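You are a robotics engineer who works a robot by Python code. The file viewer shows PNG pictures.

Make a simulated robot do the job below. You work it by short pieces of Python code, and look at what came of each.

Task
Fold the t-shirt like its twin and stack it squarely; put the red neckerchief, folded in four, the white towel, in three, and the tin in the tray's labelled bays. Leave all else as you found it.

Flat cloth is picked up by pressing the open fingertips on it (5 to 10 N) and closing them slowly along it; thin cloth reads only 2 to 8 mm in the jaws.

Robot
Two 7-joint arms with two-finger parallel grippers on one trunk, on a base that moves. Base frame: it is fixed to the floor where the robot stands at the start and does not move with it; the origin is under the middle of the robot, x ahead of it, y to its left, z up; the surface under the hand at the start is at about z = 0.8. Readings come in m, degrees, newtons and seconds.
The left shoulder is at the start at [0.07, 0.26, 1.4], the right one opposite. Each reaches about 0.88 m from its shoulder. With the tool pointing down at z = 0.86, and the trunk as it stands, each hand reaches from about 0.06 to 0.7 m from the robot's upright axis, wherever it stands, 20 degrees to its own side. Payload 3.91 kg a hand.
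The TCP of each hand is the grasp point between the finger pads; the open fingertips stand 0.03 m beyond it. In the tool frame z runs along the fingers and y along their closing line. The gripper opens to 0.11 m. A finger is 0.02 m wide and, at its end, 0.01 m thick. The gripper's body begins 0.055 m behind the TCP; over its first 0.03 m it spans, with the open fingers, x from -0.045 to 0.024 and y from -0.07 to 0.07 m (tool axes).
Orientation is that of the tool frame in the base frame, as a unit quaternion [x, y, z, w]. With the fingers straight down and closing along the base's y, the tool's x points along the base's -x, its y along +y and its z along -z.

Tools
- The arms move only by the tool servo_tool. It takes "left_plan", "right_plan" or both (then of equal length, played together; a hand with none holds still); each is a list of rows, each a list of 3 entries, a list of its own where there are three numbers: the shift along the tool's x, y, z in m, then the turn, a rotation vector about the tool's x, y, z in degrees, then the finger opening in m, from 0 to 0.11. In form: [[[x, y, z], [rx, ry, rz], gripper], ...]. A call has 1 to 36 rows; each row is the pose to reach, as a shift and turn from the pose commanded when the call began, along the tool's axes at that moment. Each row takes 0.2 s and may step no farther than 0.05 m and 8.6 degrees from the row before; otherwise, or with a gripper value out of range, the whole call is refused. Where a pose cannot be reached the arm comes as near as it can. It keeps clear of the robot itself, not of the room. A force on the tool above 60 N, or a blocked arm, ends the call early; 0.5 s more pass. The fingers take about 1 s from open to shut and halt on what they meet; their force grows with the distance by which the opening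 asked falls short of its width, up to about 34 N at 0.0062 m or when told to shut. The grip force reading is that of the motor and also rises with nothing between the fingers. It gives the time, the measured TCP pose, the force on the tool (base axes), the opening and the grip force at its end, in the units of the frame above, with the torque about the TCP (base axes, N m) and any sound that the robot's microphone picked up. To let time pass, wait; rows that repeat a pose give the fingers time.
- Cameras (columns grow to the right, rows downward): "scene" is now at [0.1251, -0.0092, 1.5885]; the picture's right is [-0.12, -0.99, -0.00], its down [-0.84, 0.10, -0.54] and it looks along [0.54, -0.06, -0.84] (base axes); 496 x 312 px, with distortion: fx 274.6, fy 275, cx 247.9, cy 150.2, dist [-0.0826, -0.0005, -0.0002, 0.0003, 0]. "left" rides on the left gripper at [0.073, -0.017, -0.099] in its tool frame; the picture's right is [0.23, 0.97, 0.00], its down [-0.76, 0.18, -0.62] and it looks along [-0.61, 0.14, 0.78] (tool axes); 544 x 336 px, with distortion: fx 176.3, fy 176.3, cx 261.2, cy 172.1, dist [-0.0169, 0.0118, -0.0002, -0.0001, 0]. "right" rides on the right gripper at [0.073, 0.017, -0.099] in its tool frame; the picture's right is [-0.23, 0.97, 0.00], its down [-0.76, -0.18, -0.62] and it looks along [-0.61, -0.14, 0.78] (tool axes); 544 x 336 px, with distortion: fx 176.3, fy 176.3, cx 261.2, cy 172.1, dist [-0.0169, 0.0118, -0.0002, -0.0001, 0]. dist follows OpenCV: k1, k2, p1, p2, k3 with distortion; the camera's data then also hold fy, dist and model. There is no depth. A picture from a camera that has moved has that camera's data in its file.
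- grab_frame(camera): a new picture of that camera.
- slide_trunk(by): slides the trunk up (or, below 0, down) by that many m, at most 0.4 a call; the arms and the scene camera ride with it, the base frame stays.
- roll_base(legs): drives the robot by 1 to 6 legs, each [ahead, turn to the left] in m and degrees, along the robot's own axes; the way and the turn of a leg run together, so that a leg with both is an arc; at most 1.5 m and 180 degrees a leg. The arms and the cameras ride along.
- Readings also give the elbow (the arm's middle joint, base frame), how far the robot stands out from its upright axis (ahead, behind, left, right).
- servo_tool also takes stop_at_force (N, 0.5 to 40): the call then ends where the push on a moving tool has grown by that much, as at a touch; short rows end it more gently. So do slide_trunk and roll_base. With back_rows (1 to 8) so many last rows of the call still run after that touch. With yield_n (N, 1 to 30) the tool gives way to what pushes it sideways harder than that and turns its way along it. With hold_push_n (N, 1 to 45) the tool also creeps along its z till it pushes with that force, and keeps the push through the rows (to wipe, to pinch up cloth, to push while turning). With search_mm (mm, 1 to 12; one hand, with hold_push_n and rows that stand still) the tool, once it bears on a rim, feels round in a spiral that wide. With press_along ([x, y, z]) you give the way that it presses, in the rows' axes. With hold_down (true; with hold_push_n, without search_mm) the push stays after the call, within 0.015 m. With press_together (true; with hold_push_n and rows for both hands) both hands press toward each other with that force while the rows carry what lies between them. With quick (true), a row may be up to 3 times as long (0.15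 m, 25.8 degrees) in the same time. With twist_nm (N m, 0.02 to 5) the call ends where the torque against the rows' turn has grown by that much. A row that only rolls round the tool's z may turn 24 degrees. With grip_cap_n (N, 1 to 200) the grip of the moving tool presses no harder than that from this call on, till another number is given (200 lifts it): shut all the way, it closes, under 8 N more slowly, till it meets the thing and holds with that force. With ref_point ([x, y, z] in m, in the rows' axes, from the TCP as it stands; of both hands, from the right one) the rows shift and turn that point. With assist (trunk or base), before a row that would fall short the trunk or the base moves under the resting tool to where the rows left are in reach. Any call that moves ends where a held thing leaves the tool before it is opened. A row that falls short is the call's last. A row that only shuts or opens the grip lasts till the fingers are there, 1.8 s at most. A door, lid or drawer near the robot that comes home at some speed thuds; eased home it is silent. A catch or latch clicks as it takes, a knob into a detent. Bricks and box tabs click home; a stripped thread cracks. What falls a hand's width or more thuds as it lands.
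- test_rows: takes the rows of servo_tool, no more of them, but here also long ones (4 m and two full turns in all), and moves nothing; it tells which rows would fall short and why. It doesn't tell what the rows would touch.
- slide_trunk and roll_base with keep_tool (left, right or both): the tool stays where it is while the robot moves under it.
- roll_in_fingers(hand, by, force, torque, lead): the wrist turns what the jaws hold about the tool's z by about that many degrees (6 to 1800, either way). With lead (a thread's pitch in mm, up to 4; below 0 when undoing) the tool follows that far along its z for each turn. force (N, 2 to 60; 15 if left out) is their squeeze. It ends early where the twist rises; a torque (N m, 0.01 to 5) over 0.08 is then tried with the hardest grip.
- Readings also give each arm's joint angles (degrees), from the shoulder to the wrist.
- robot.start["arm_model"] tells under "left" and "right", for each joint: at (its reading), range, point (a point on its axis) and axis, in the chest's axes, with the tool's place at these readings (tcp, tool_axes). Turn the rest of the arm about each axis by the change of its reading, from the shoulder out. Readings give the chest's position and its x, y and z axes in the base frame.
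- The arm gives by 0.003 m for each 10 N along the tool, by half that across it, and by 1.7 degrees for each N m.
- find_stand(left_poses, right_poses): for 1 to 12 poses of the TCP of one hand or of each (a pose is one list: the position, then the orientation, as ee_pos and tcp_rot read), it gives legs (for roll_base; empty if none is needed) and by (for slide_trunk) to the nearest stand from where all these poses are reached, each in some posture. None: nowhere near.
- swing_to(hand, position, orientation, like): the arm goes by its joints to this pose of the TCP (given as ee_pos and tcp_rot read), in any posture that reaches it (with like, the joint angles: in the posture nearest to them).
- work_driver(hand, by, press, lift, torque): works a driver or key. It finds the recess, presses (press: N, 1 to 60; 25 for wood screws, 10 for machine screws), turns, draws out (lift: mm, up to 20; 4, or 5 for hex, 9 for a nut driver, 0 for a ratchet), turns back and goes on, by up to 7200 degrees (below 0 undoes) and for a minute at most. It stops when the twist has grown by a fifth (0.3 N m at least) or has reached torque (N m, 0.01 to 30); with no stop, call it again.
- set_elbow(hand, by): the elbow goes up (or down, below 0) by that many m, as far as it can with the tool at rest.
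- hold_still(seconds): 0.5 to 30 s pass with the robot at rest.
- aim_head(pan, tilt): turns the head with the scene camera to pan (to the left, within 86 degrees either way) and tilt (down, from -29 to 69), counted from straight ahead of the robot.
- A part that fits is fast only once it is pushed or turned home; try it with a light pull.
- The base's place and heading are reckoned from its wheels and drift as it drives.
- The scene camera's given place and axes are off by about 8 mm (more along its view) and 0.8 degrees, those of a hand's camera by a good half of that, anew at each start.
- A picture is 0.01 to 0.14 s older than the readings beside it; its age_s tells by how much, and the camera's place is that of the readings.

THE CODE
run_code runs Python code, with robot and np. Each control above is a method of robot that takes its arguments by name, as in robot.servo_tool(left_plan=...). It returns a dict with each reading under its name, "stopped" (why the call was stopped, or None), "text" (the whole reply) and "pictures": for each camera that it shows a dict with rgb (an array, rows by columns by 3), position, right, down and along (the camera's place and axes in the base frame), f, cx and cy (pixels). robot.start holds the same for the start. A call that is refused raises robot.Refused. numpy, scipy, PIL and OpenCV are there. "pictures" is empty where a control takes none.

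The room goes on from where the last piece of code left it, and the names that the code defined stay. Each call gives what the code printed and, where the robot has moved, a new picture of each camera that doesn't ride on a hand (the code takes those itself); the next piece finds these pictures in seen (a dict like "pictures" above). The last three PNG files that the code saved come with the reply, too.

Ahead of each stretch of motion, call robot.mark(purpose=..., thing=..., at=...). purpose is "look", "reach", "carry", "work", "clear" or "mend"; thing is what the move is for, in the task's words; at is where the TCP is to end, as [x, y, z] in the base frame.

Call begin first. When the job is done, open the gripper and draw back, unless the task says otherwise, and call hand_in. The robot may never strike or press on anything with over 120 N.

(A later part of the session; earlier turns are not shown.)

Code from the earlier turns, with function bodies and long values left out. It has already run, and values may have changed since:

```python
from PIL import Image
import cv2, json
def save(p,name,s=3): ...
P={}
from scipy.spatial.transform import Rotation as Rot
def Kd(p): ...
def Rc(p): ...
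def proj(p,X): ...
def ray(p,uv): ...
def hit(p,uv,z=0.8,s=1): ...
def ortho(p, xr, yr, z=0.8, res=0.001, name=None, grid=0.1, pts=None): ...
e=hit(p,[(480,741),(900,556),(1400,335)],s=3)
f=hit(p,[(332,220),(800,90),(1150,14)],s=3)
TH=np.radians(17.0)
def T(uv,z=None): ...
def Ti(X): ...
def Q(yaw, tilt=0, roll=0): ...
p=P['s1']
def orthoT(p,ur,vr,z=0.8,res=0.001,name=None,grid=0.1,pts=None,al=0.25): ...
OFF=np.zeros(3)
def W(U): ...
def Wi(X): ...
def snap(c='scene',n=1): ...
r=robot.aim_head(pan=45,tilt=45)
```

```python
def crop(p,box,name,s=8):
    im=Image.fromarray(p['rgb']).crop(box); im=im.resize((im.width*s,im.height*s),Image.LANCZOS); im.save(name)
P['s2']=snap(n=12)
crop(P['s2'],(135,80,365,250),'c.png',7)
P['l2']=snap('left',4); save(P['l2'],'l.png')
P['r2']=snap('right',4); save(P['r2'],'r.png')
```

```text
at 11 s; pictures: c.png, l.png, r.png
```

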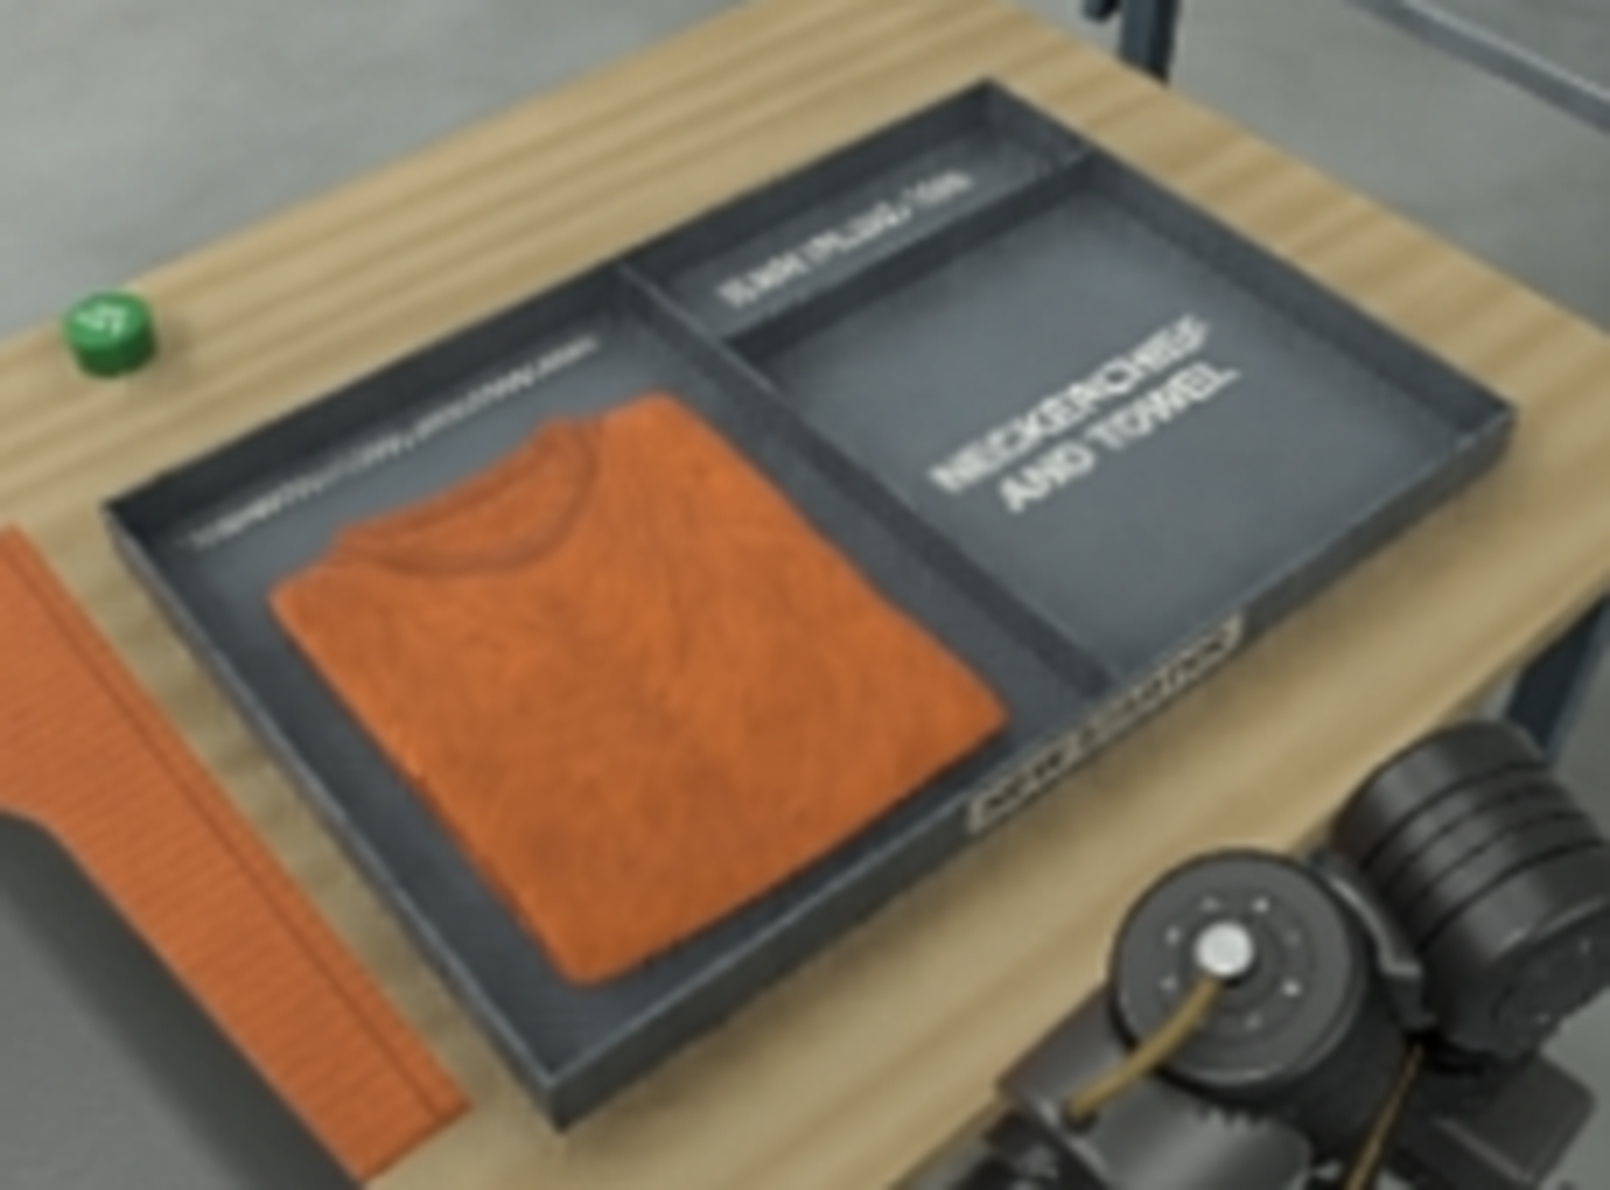

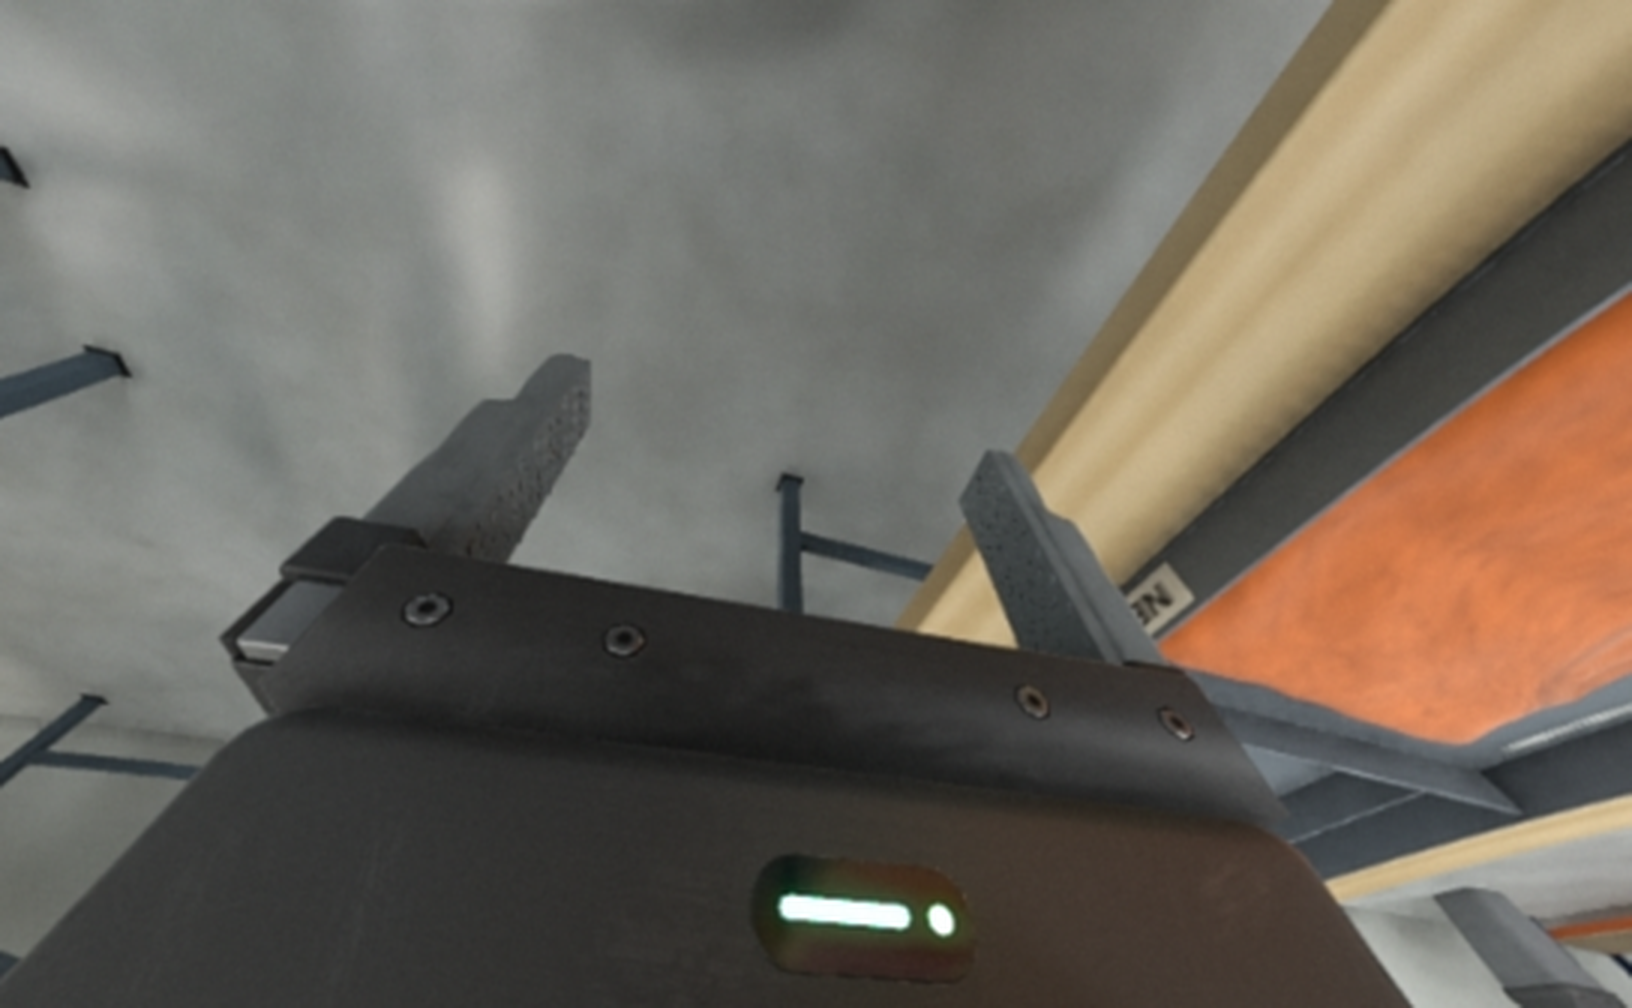

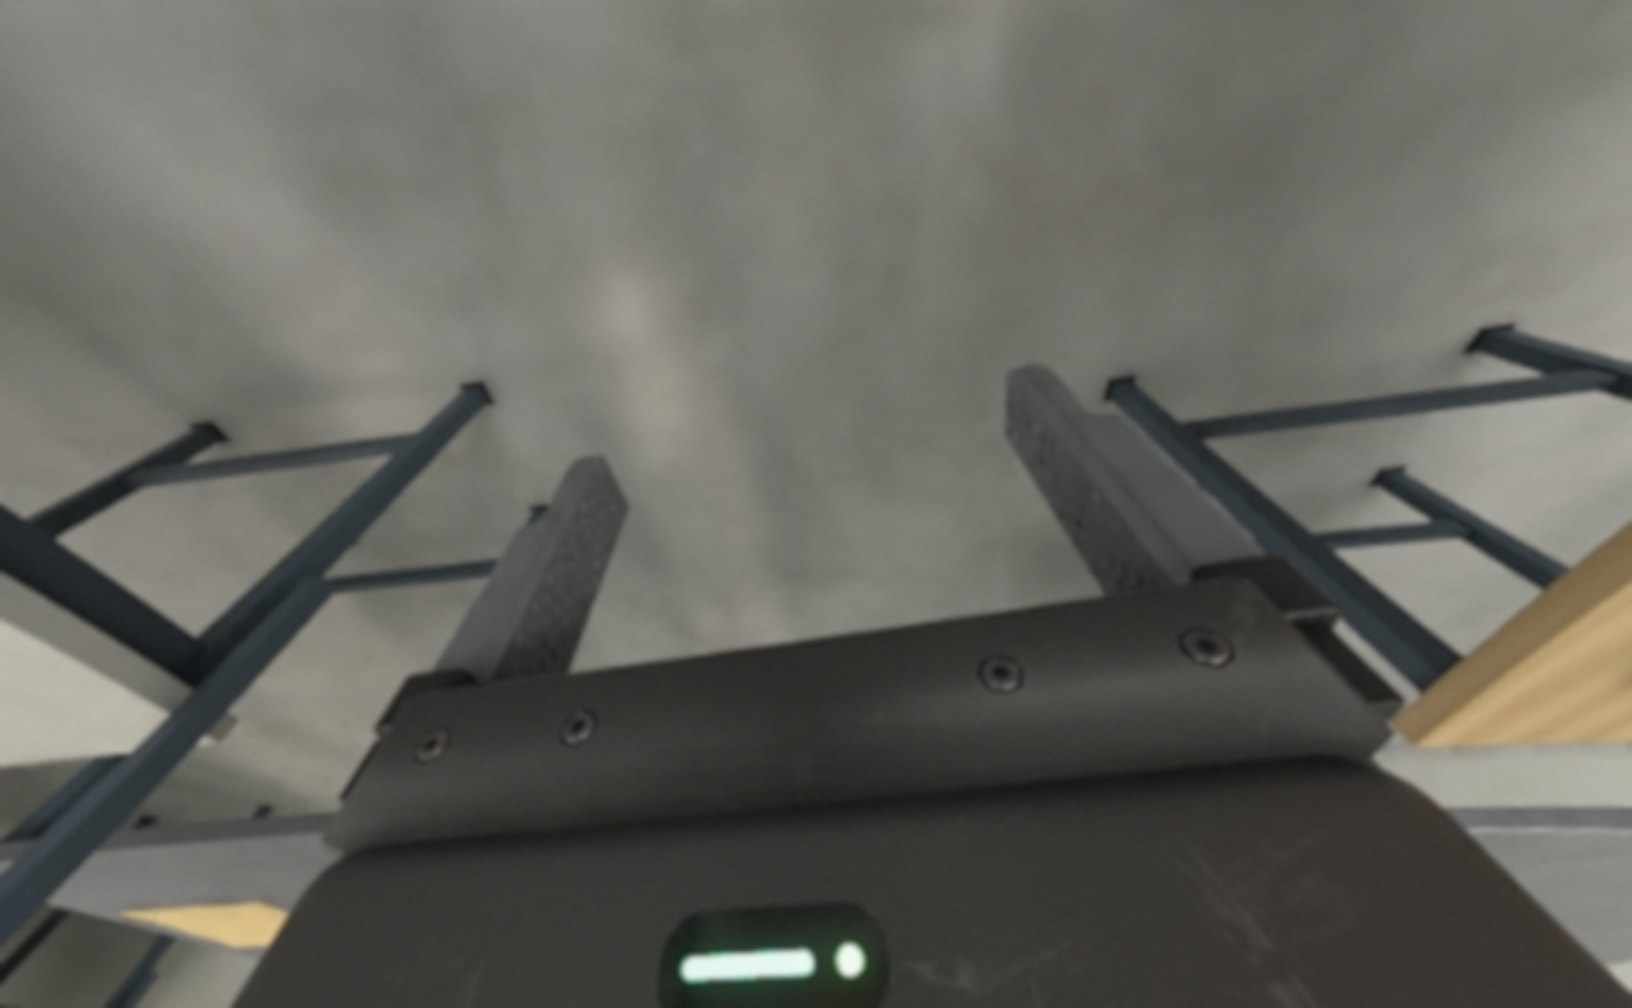

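```python
robot.mark(purpose='reach',thing='t-shirt',at=list(W([0.55,-1.1,1.0])))
r=robot.roll_base(legs=[[0,84.0]])
r=robot.aim_head(pan=0,tilt=52)
print(r['text'])
print(Wi(r['chest position']),Wi(r['left_ee_pos']),Wi(r['right_ee_pos']))
P['s3']=snap(n=4); save(P['s3'],'s.png')
orthoT(P['s3'],(0.3,1.3),(-1.7,-0.1),res=0.001,name='o.png');
P['r3']=snap('right',4); save(P['r3'],'r.png')
```

```text
time: 16.8
left_ee_pos: [0.7139, -0.4676, 0.9449]
left_tcp_rot: [-0.154, 0.988, 0.0, -0.001]
left_wrist_force: [0.0, 0.1, -0.1]
left_ft_torque: [-0.01, 0.0, -0.01]
left_grip_width: 0.11
left_finger_force: 0.0
left_joint angles: [13.8, -8.7, -7.1, 97.6, -17.0, -113.4, 24.7]
left_elbow: [0.421, -0.5, 1.045]
right_ee_pos: [0.8937, -0.8985, 1.0011]
right_tcp_rot: [-0.154, 0.988, 0.0, -0.001]
right_wrist_force: [-0.1, 0.2, 0.0]
right_ft_torque: [-0.03, 0.0, 0.0]
right_grip_width: 0.11
right_finger_force: 0.1
right_joint angles: [82.2, 40.9, -105.2, 92.4, -70.1, -6.6, 141.1]
right_elbow: [0.803, -1.097, 1.351]
trunk travel left (down, up): [-0.91, 0.03]
robot x, y, heading: [0.3005, -0.7499, 17.7]
stands out: [0.58, 0.28, 0.32, 0.56]
chest position: [0.3018, -0.7476, 1.4001]
chest axes: [[0.9526, 0.3043, -0.0002], [-0.3043, 0.9526, 0.0001], [0.0002, 0.0, 1.0]]
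head pan, tilt: [-0.1, 52.0]
[ 0.07   -0.8032  1.4001] [ 0.546  -0.6559  0.9449] [ 0.592  -1.1205  1.0011]
at 17 s; pictures: scene, s.png, o.png, r.png
```

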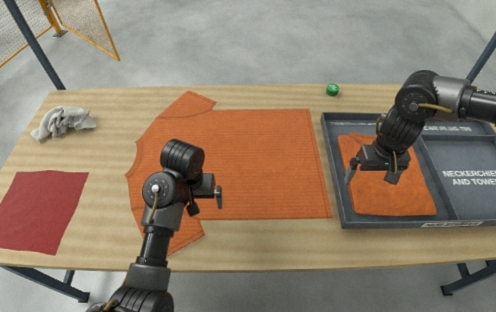

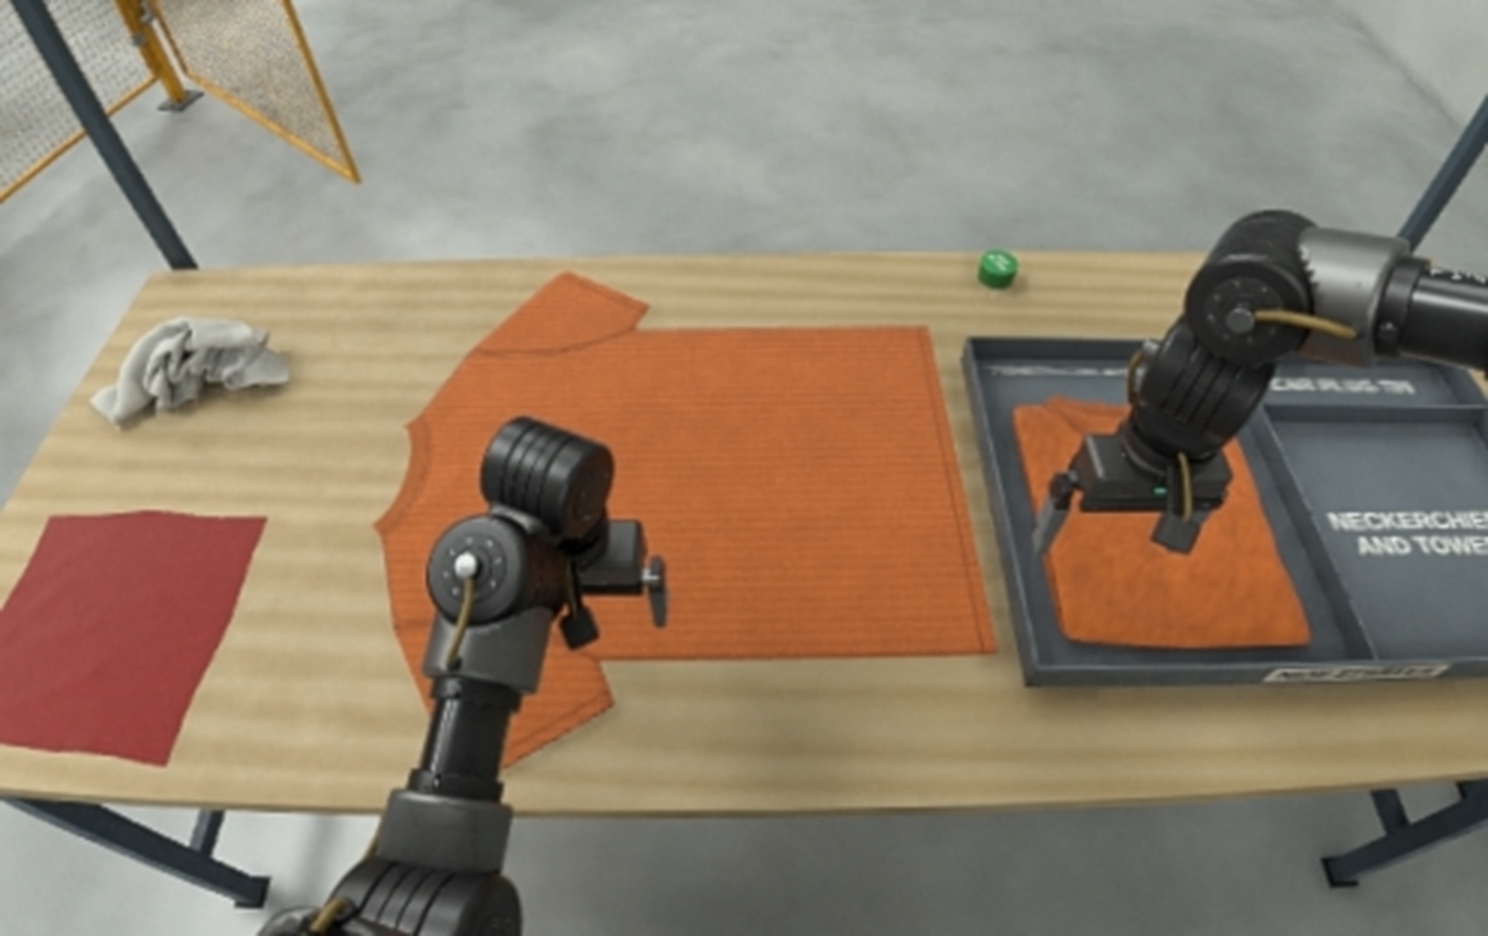

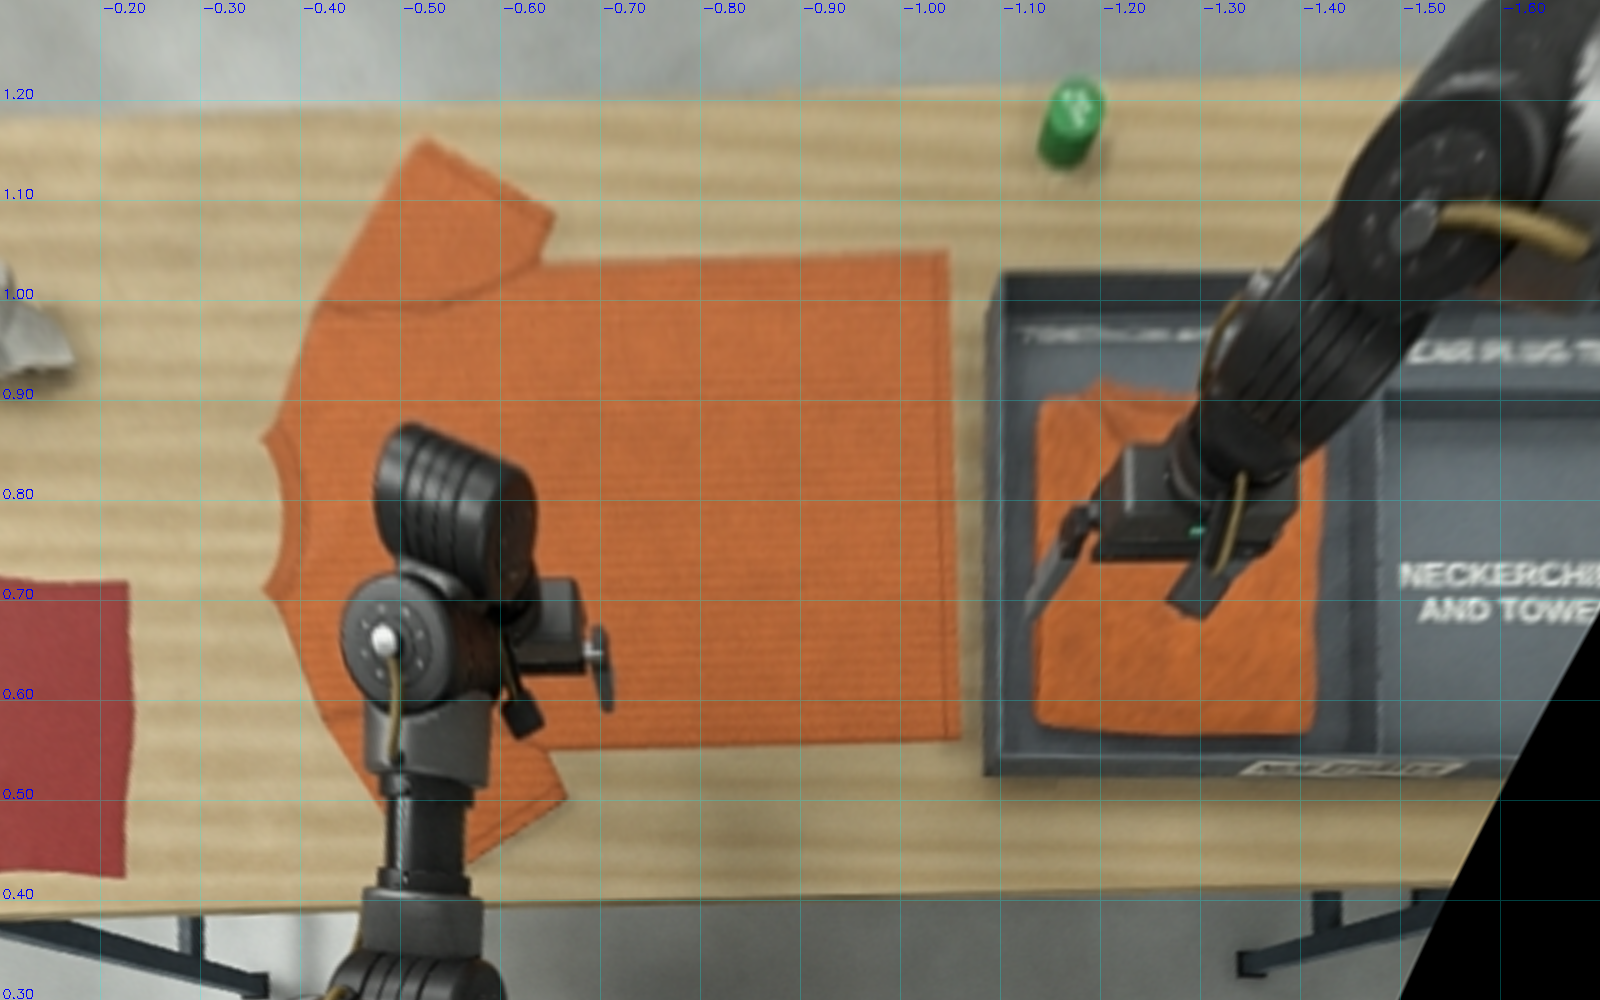

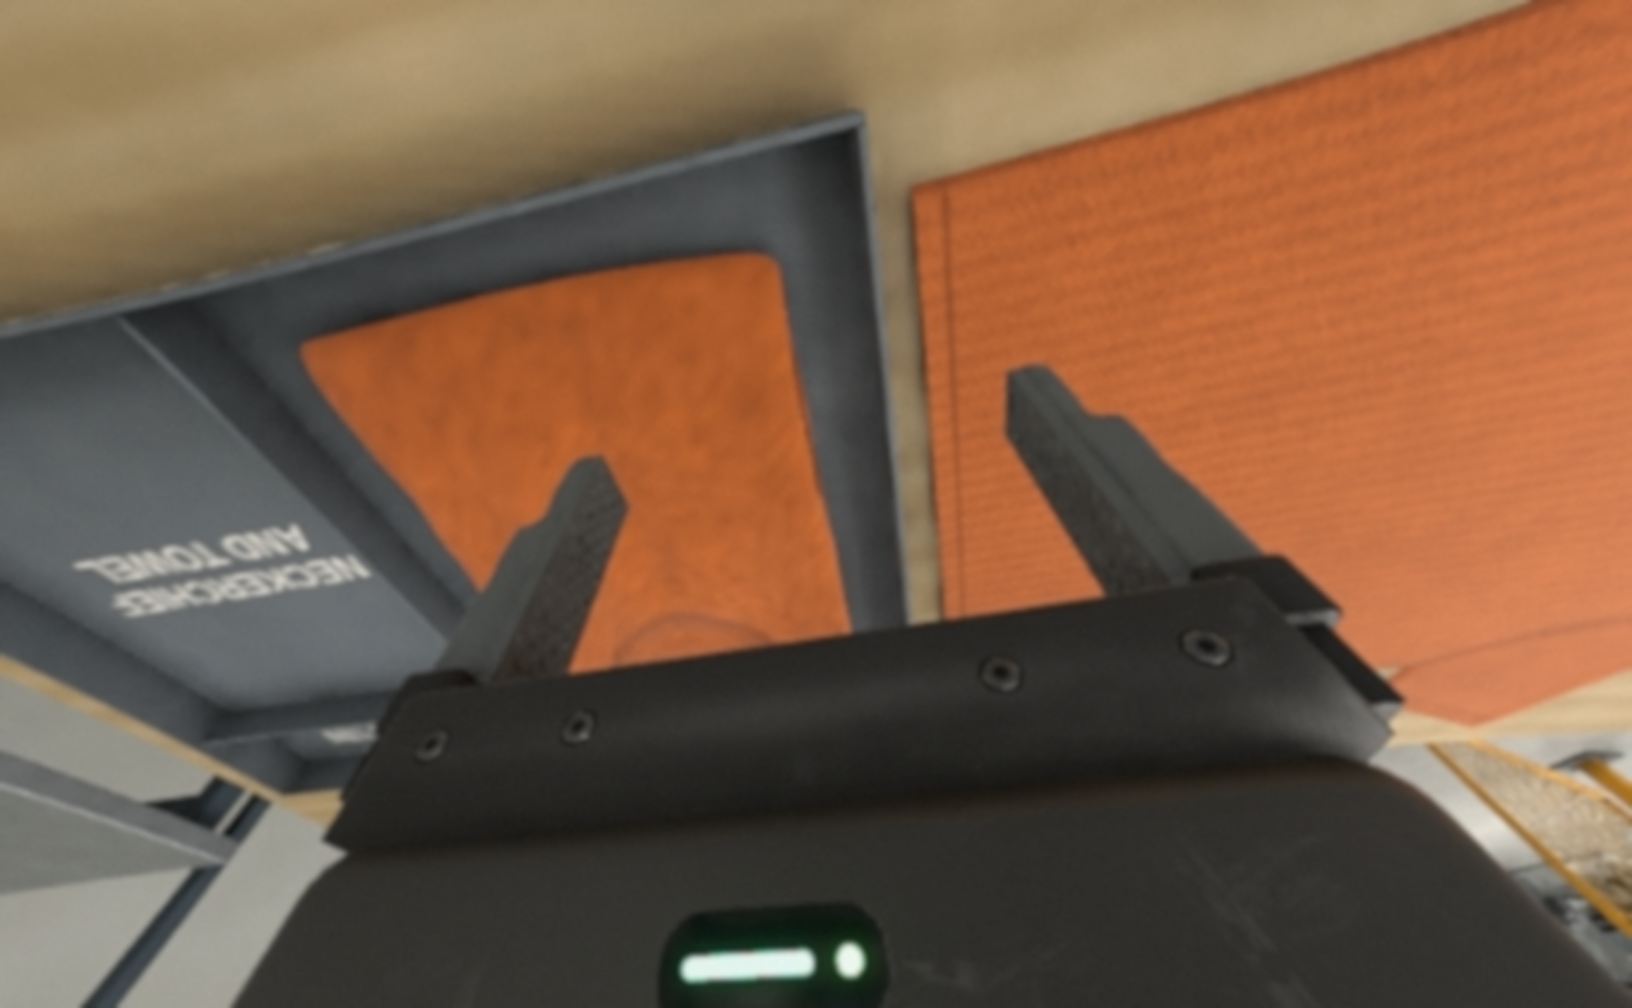

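```python
from scipy.spatial.transform import Slerp
from scipy.optimize import least_squares
S=r
def upd(r):
    global S
    if 'left_ee_pos' in r: S=r
    return r
def pose(h):
    return Wi(S[h+'_ee_pos']),Rot.from_quat(S[h+'_tcp_rot'])
def ypr(R):
    M=Rot.from_euler('z',-np.degrees(TH),degrees=True)*R*Rot.from_quat([0,1,0,0]).inv()
    a=M.as_euler('ZYX',degrees=True); return np.array([a[0],-a[1],a[2]])
def show(r=None):
    r=r or S
    print('t',r['time'],'stopped',r['stopped'],'base',Wi(r['chest position']),r['robot x, y, heading'][2]-np.degrees(TH))
    for h in ('left','right'):
        print(' ',h,Wi(r[h+'_ee_pos']),'ypr',ypr(Rot.from_quat(r[h+'_tcp_rot'])).round(1),'F',Ti(r[h+'_wrist_force']).round(1),'w',r[h+'_grip_width'],'ff',r[h+'_finger_force'],'elb',Wi(r[h+'_elbow']).round(3),'q',r[h+'_joint angles'])
    ex=[l for l in r['text'].split('\n') if not any(l.startswith(k) for k in ('time','left_','right_','trunk tr','robot x','stands','chest','head'))]
    if ex: print('  ',ex)
AM=robot.start['arm_model']
def fk(h,q):
    m=AM[h]; R=np.eye(3); t=np.zeros(3); pts=[]
    for i in range(7):
        p0=np.array(m['point'][i]); a=np.array(m['axis'][i]); a=a/np.linalg.norm(a)
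        pts.append(R@p0+t)
        Ri=Rot.from_rotvec(a*np.radians(q[i]-m['at'][i])).as_matrix()
        t=R@(p0-Ri@p0)+t; R=R@Ri
    return R@np.array(m['tcp'])+t, R@np.array(m['tool_axes']).T, np.array(pts)
for h in ('left','right'):
    p_,R_,pts=fk(h,S[h+'_joint angles']); C=np.array(S['chest axes']).T
    print(C@p_+S['chest position'],S[h+'_ee_pos'])
def ik(h,pos,R,q0,w=0.002):
    lo=np.array(AM[h]['range'])[:,0]+1; hi=np.array(AM[h]['range'])[:,1]-1
    q0=np.clip(q0,lo+.01,hi-.01)
    def f(q):
        p,M,_=fk(h,q)
        return np.r_[(p-pos)*100,Rot.from_matrix(M@R.T).as_rotvec()*30,(q-q0)*w]
    s=least_squares(f,q0,bounds=(lo,hi)); p,M,pts=fk(h,s.x)
    return s.x,np.linalg.norm(p-pos),np.degrees(Rot.from_matrix(M@R.T).magnitude()),pts
def Qc(yaw,tilt=0,roll=0):
    return (Rot.from_euler('z',yaw,degrees=True)*Rot.from_euler('y',-tilt,degrees=True)*Rot.from_euler('x',roll,degrees=True)*Rot.from_quat([0,1,0,0])).as_matrix()
for h,sg in (('left',1),('right',-1)):
  for q0 in ([14,-8,-7,98,-17,-113,25],[40,40,-50,100,-40,-60,0],[82,41,-105,92,-70,-6,0]):
    print(h,q0)
    for x,yaw in ((0.16,-90),(0.37,-90),(0.6,-90),(0.37,0)):
        q,e,a,pts=ik(h,np.array([x,0.26*sg,0.83-1.4]),Qc(yaw*sg),np.array(q0,float))
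        print('  ',x,yaw,q.round(0),round(e,4),round(a,1),pts[3].round(2))
# table edges in this view
p=P['s3']
print(Wi(hit(p,[(20,793),(760,806),(1470,775)],s=3)),Wi(hit(p,[(152,272),(760,254),(1180,252)],s=3)))
print('hem scene',Wi(hit(p,[(996,652),(927,326)],s=3)),'hem right cam',Wi(hit(P['r3'],[(912,188),(945,610),(1530,3)],s=3)))
P['l3']=snap('left',4); save(P['l3'],'l.png')
```

```text
[ 0.7142 -0.4679  0.9451] [0.7139, -0.4676, 0.9449]
[ 0.893  -0.8986  1.0009] [0.8937, -0.8985, 1.0011]
left [14, -8, -7, 98, -17, -113, 25]
   0.16 -90 [-33.  -9.  23. 121. -64. -84. -50.] 0.0 0.0 [-0.11  0.21 -0.33]
   0.37 -90 [ -1.  -8.  22.  98. -59. -98. -53.] 0.0 0.0 [ 0.09  0.22 -0.38]
   0.6 -90 [ 38.   7.  -8.  40. -41. -73. -48.] 0.0 0.0 [ 0.33  0.3  -0.28]
   0.37 0 [ -6.  -3.   8. 101. -21. -96.  13.] 0.0 0.0 [ 0.06  0.25 -0.38]
left [40, 40, -50, 100, -40, -60, 0]
   0.16 -90 [  9.  46. -69. 121. -67. -64.  49.] 0.0 0.0 [ 0.12  0.51 -0.28]
   0.37 -90 [ 29.  36. -60.  95. -79. -46.  41.] 0.0 0.0 [ 0.24  0.46 -0.27]
   0.6 -90 [ 47.  11. -30.  29. -56. -55. -25.] 0.0 0.0 [ 0.36  0.32 -0.24]
   0.37 0 [ -6.  -2.   4. 102. -11. -96.   7.] 0.0 0.0 [ 0.06  0.25 -0.38]
left [82, 41, -105, 92, -70, -6, 0]
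   0.16 -90 [  37.   44. -111.  122.  -48.  -61.   60.] 0.0 0.0 [ 0.24  0.5  -0.24]
   0.37 -90 [  54.   38. -103.   98.  -57.  -33.   54.] 0.0 0.0 [ 0.32  0.47 -0.19]
   0.6 -90 [  63.   10. -107.   28.  -56.    5.   24.] 0.0 0.0 [ 0.4   0.3  -0.18]
   0.37 0 [ 46.  39. -89.  97. -65. -36. 140.] 0.0 0.0 [ 0.3   0.47 -0.22]
right [14, -8, -7, 98, -17, -113, 25]
   0.16 -90 [-33.  -9.  23. 121. -64. -84. -50.] 0.0 0.0 [-0.11 -0.21 -0.33]
   0.37 -90 [ -1.  -8.  22.  98. -59. -98. -53.] 0.0 0.0 [ 0.09 -0.22 -0.38]
   0.6 -90 [ 38.   7.  -8.  40. -41. -73. -48.] 0.0 0.0 [ 0.33 -0.3  -0.28]
   0.37 0 [ -6.  -3.   8. 101. -21. -96.  13.] 0.0 0.0 [ 0.06 -0.24 -0.38]
right [40, 40, -50, 100, -40, -60, 0]
   0.16 -90 [  9.  46. -69. 121. -67. -64.  48.] 0.0 0.0 [ 0.12 -0.51 -0.28]
   0.37 -90 [ 29.  36. -60.  95. -79. -46.  41.] 0.0 0.0 [ 0.24 -0.46 -0.27]
   0.6 -90 [ 47.  11. -29.  29. -56. -55. -25.] 0.0 0.0 [ 0.36 -0.32 -0.24]
   0.37 0 [ -6.  -2.   4. 102. -11. -96.   7.] 0.0 0.0 [ 0.06 -0.25 -0.38]
right [82, 41, -105, 92, -70, -6, 0]
   0.16 -90 [  37.   44. -111.  122.  -48.  -61.   60.] 0.0 0.0 [ 0.24 -0.5  -0.24]
   0.37 -90 [  54.   38. -103.   98.  -57.  -32.   54.] 0.0 0.0 [ 0.32 -0.47 -0.19]
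   0.6 -90 [  63.   10. -107.   28.  -56.    5.   24.] 0.0 0.0 [ 0.4  -0.29 -0.18]
   0.37 0 [ 46.  39. -89.  97. -65. -36. 140.] 0.0 0.0 [ 0.3  -0.47 -0.22]
[[ 0.3828 -0.0747  0.8   ]
 [ 0.4064 -0.8135  0.8   ]
 [ 0.4169 -1.532   0.8   ]] [[ 1.172   0.144   0.8   ]
 [ 1.2035 -0.8139  0.8   ]
 [ 1.2273 -1.4729  0.8   ]]
hem scene [[ 0.5617 -1.0594  0.8   ]
 [ 1.0491 -1.0477  0.8   ]] hem right cam [[ 0.5669 -1.0511  0.8   ]
 [ 0.8803 -1.0452  0.8   ]
 [ 0.5613 -0.8079  0.8   ]]
at 17 s; pictures: l.png
```

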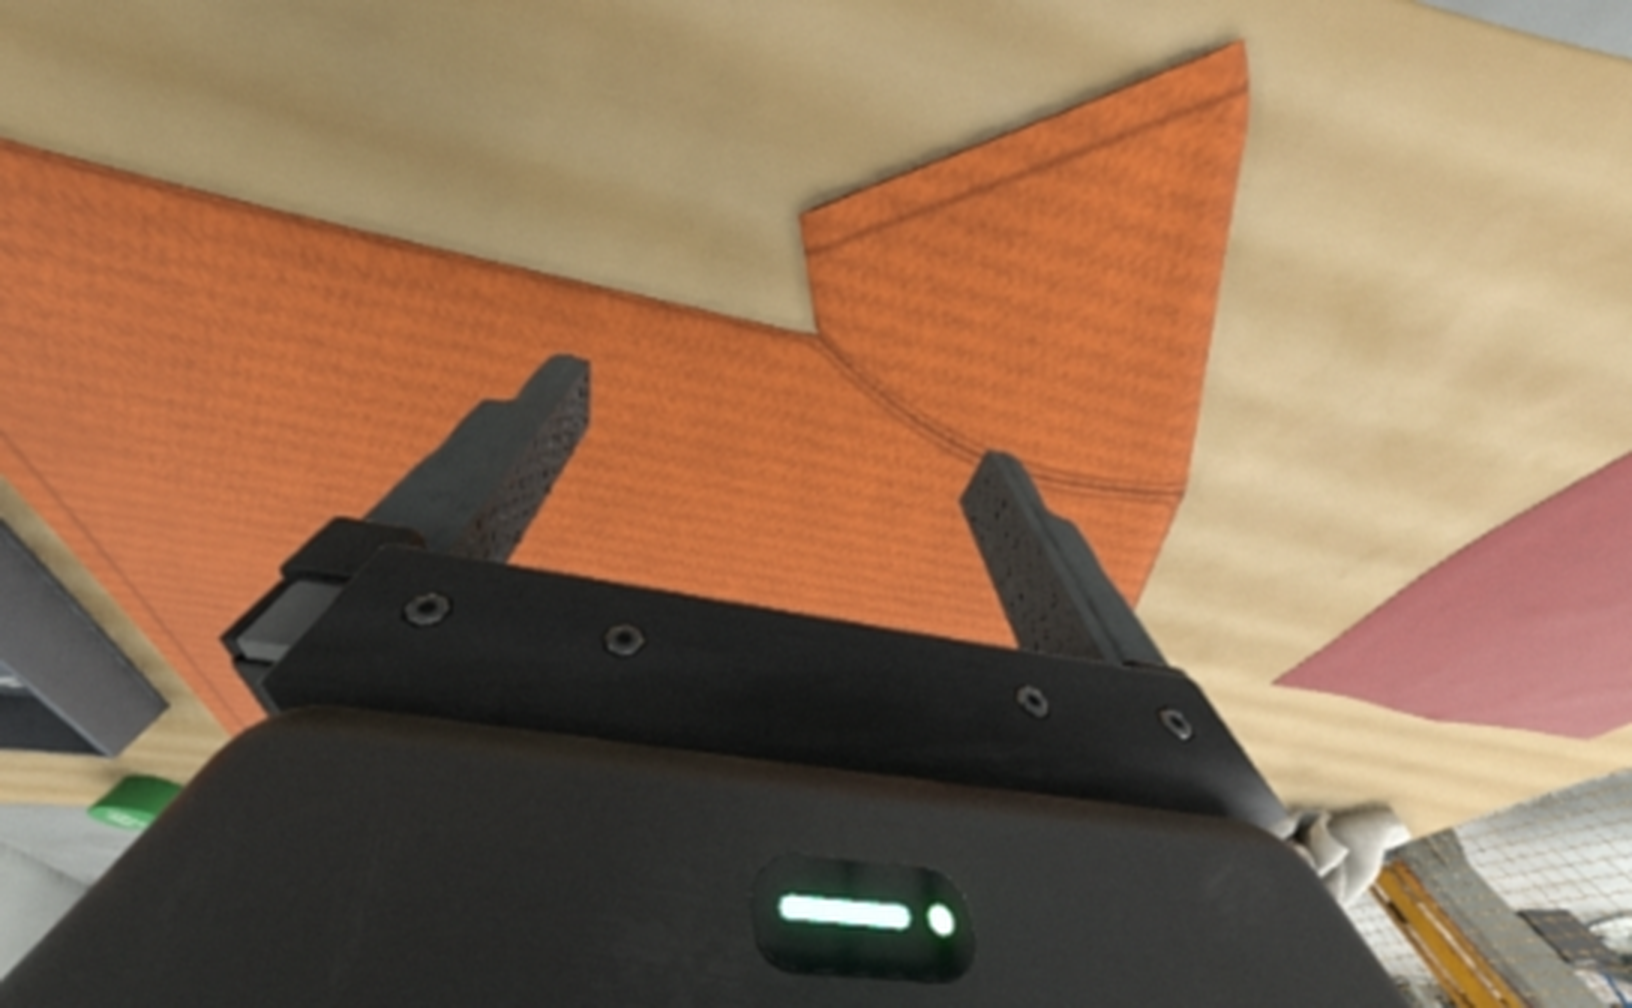

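```python
c0=W([0.8,-0.8,0]); TH=np.radians(18.3); OFF=np.zeros(3); OFF=c0-W([0.79,-0.8,0])
for h,k in (('left','l3'),('right','r3')):
    pp,R=pose(h)
    tips=np.array([[x,y,0.03] for y in (-0.055,0.055) for x in (0.01,-0.01)])
    print(h,(proj(P[k],W(pp)+R.apply(tips))+0.5)*3)
crop(P['l3'],(160,100,370,200),'c1.png',7); crop(P['r3'],(170,100,380,200),'c2.png',7)
for z in (0.795,0.8,0.805):
    print(z)
    print(' left ',Wi(hit(P['l3'],[(1243,40),(800,213),(818,335),(1184,492),(1272,684)],z=z,s=3)))
    print(' scene',Wi(hit(P['s3'],[(614,706),(600,660),(394,628),(267,517),(996,652)],z=z,s=3)))
    print(' right',Wi(hit(P['r3'],[(912,188)],z=z,s=3)))
crop(P['s3'],(60,140,360,280),'c3.png',5)
```

```text
left [[581.602  363.8351]
 [582.0064 431.6363]
 [981.3906 448.7319]
 [951.8738 503.6337]]
right [[585.7083 443.9145]
 [615.647  499.5096]
 [987.4652 357.3581]
 [987.2419 426.0721]]
0.795
 left  [[ 0.4165 -0.5127  0.795 ]
 [ 0.501  -0.6517  0.795 ]
 [ 0.5485 -0.6314  0.795 ]
 [ 0.5907 -0.3994  0.795 ]
 [ 0.7429 -0.1991  0.795 ]]
 scene [[ 0.4958 -0.6605  0.795 ]
 [ 0.5452 -0.642   0.795 ]
 [ 0.5815 -0.4154  0.795 ]
 [ 0.725  -0.2228  0.795 ]
 [ 0.5481 -1.0556  0.795 ]]
 right [[ 0.552  -1.0449  0.795 ]]
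0.8
 left  [[ 0.4175 -0.5158  0.8   ]
 [ 0.5003 -0.652   0.8   ]
 [ 0.5469 -0.6321  0.8   ]
 [ 0.5882 -0.4048  0.8   ]
 [ 0.7373 -0.2085  0.8   ]]
 scene [[ 0.4939 -0.6613  0.8   ]
 [ 0.543  -0.643   0.8   ]
 [ 0.579  -0.4177  0.8   ]
 [ 0.7217 -0.2263  0.8   ]
 [ 0.5459 -1.0539  0.8   ]]
 right [[ 0.5512 -1.0458  0.8   ]]
0.805
 left  [[ 0.4185 -0.5189  0.805 ]
 [ 0.4996 -0.6523  0.805 ]
 [ 0.5452 -0.6328  0.805 ]
 [ 0.5857 -0.4101  0.805 ]
 [ 0.7317 -0.2179  0.805 ]]
 scene [[ 0.492  -0.6621  0.805 ]
 [ 0.5408 -0.6439  0.805 ]
 [ 0.5766 -0.42    0.805 ]
 [ 0.7183 -0.2298  0.805 ]
 [ 0.5437 -1.0522  0.805 ]]
 right [[ 0.5504 -1.0466  0.805 ]]
at 17 s; pictures: c1.png, c2.png, c3.png
```

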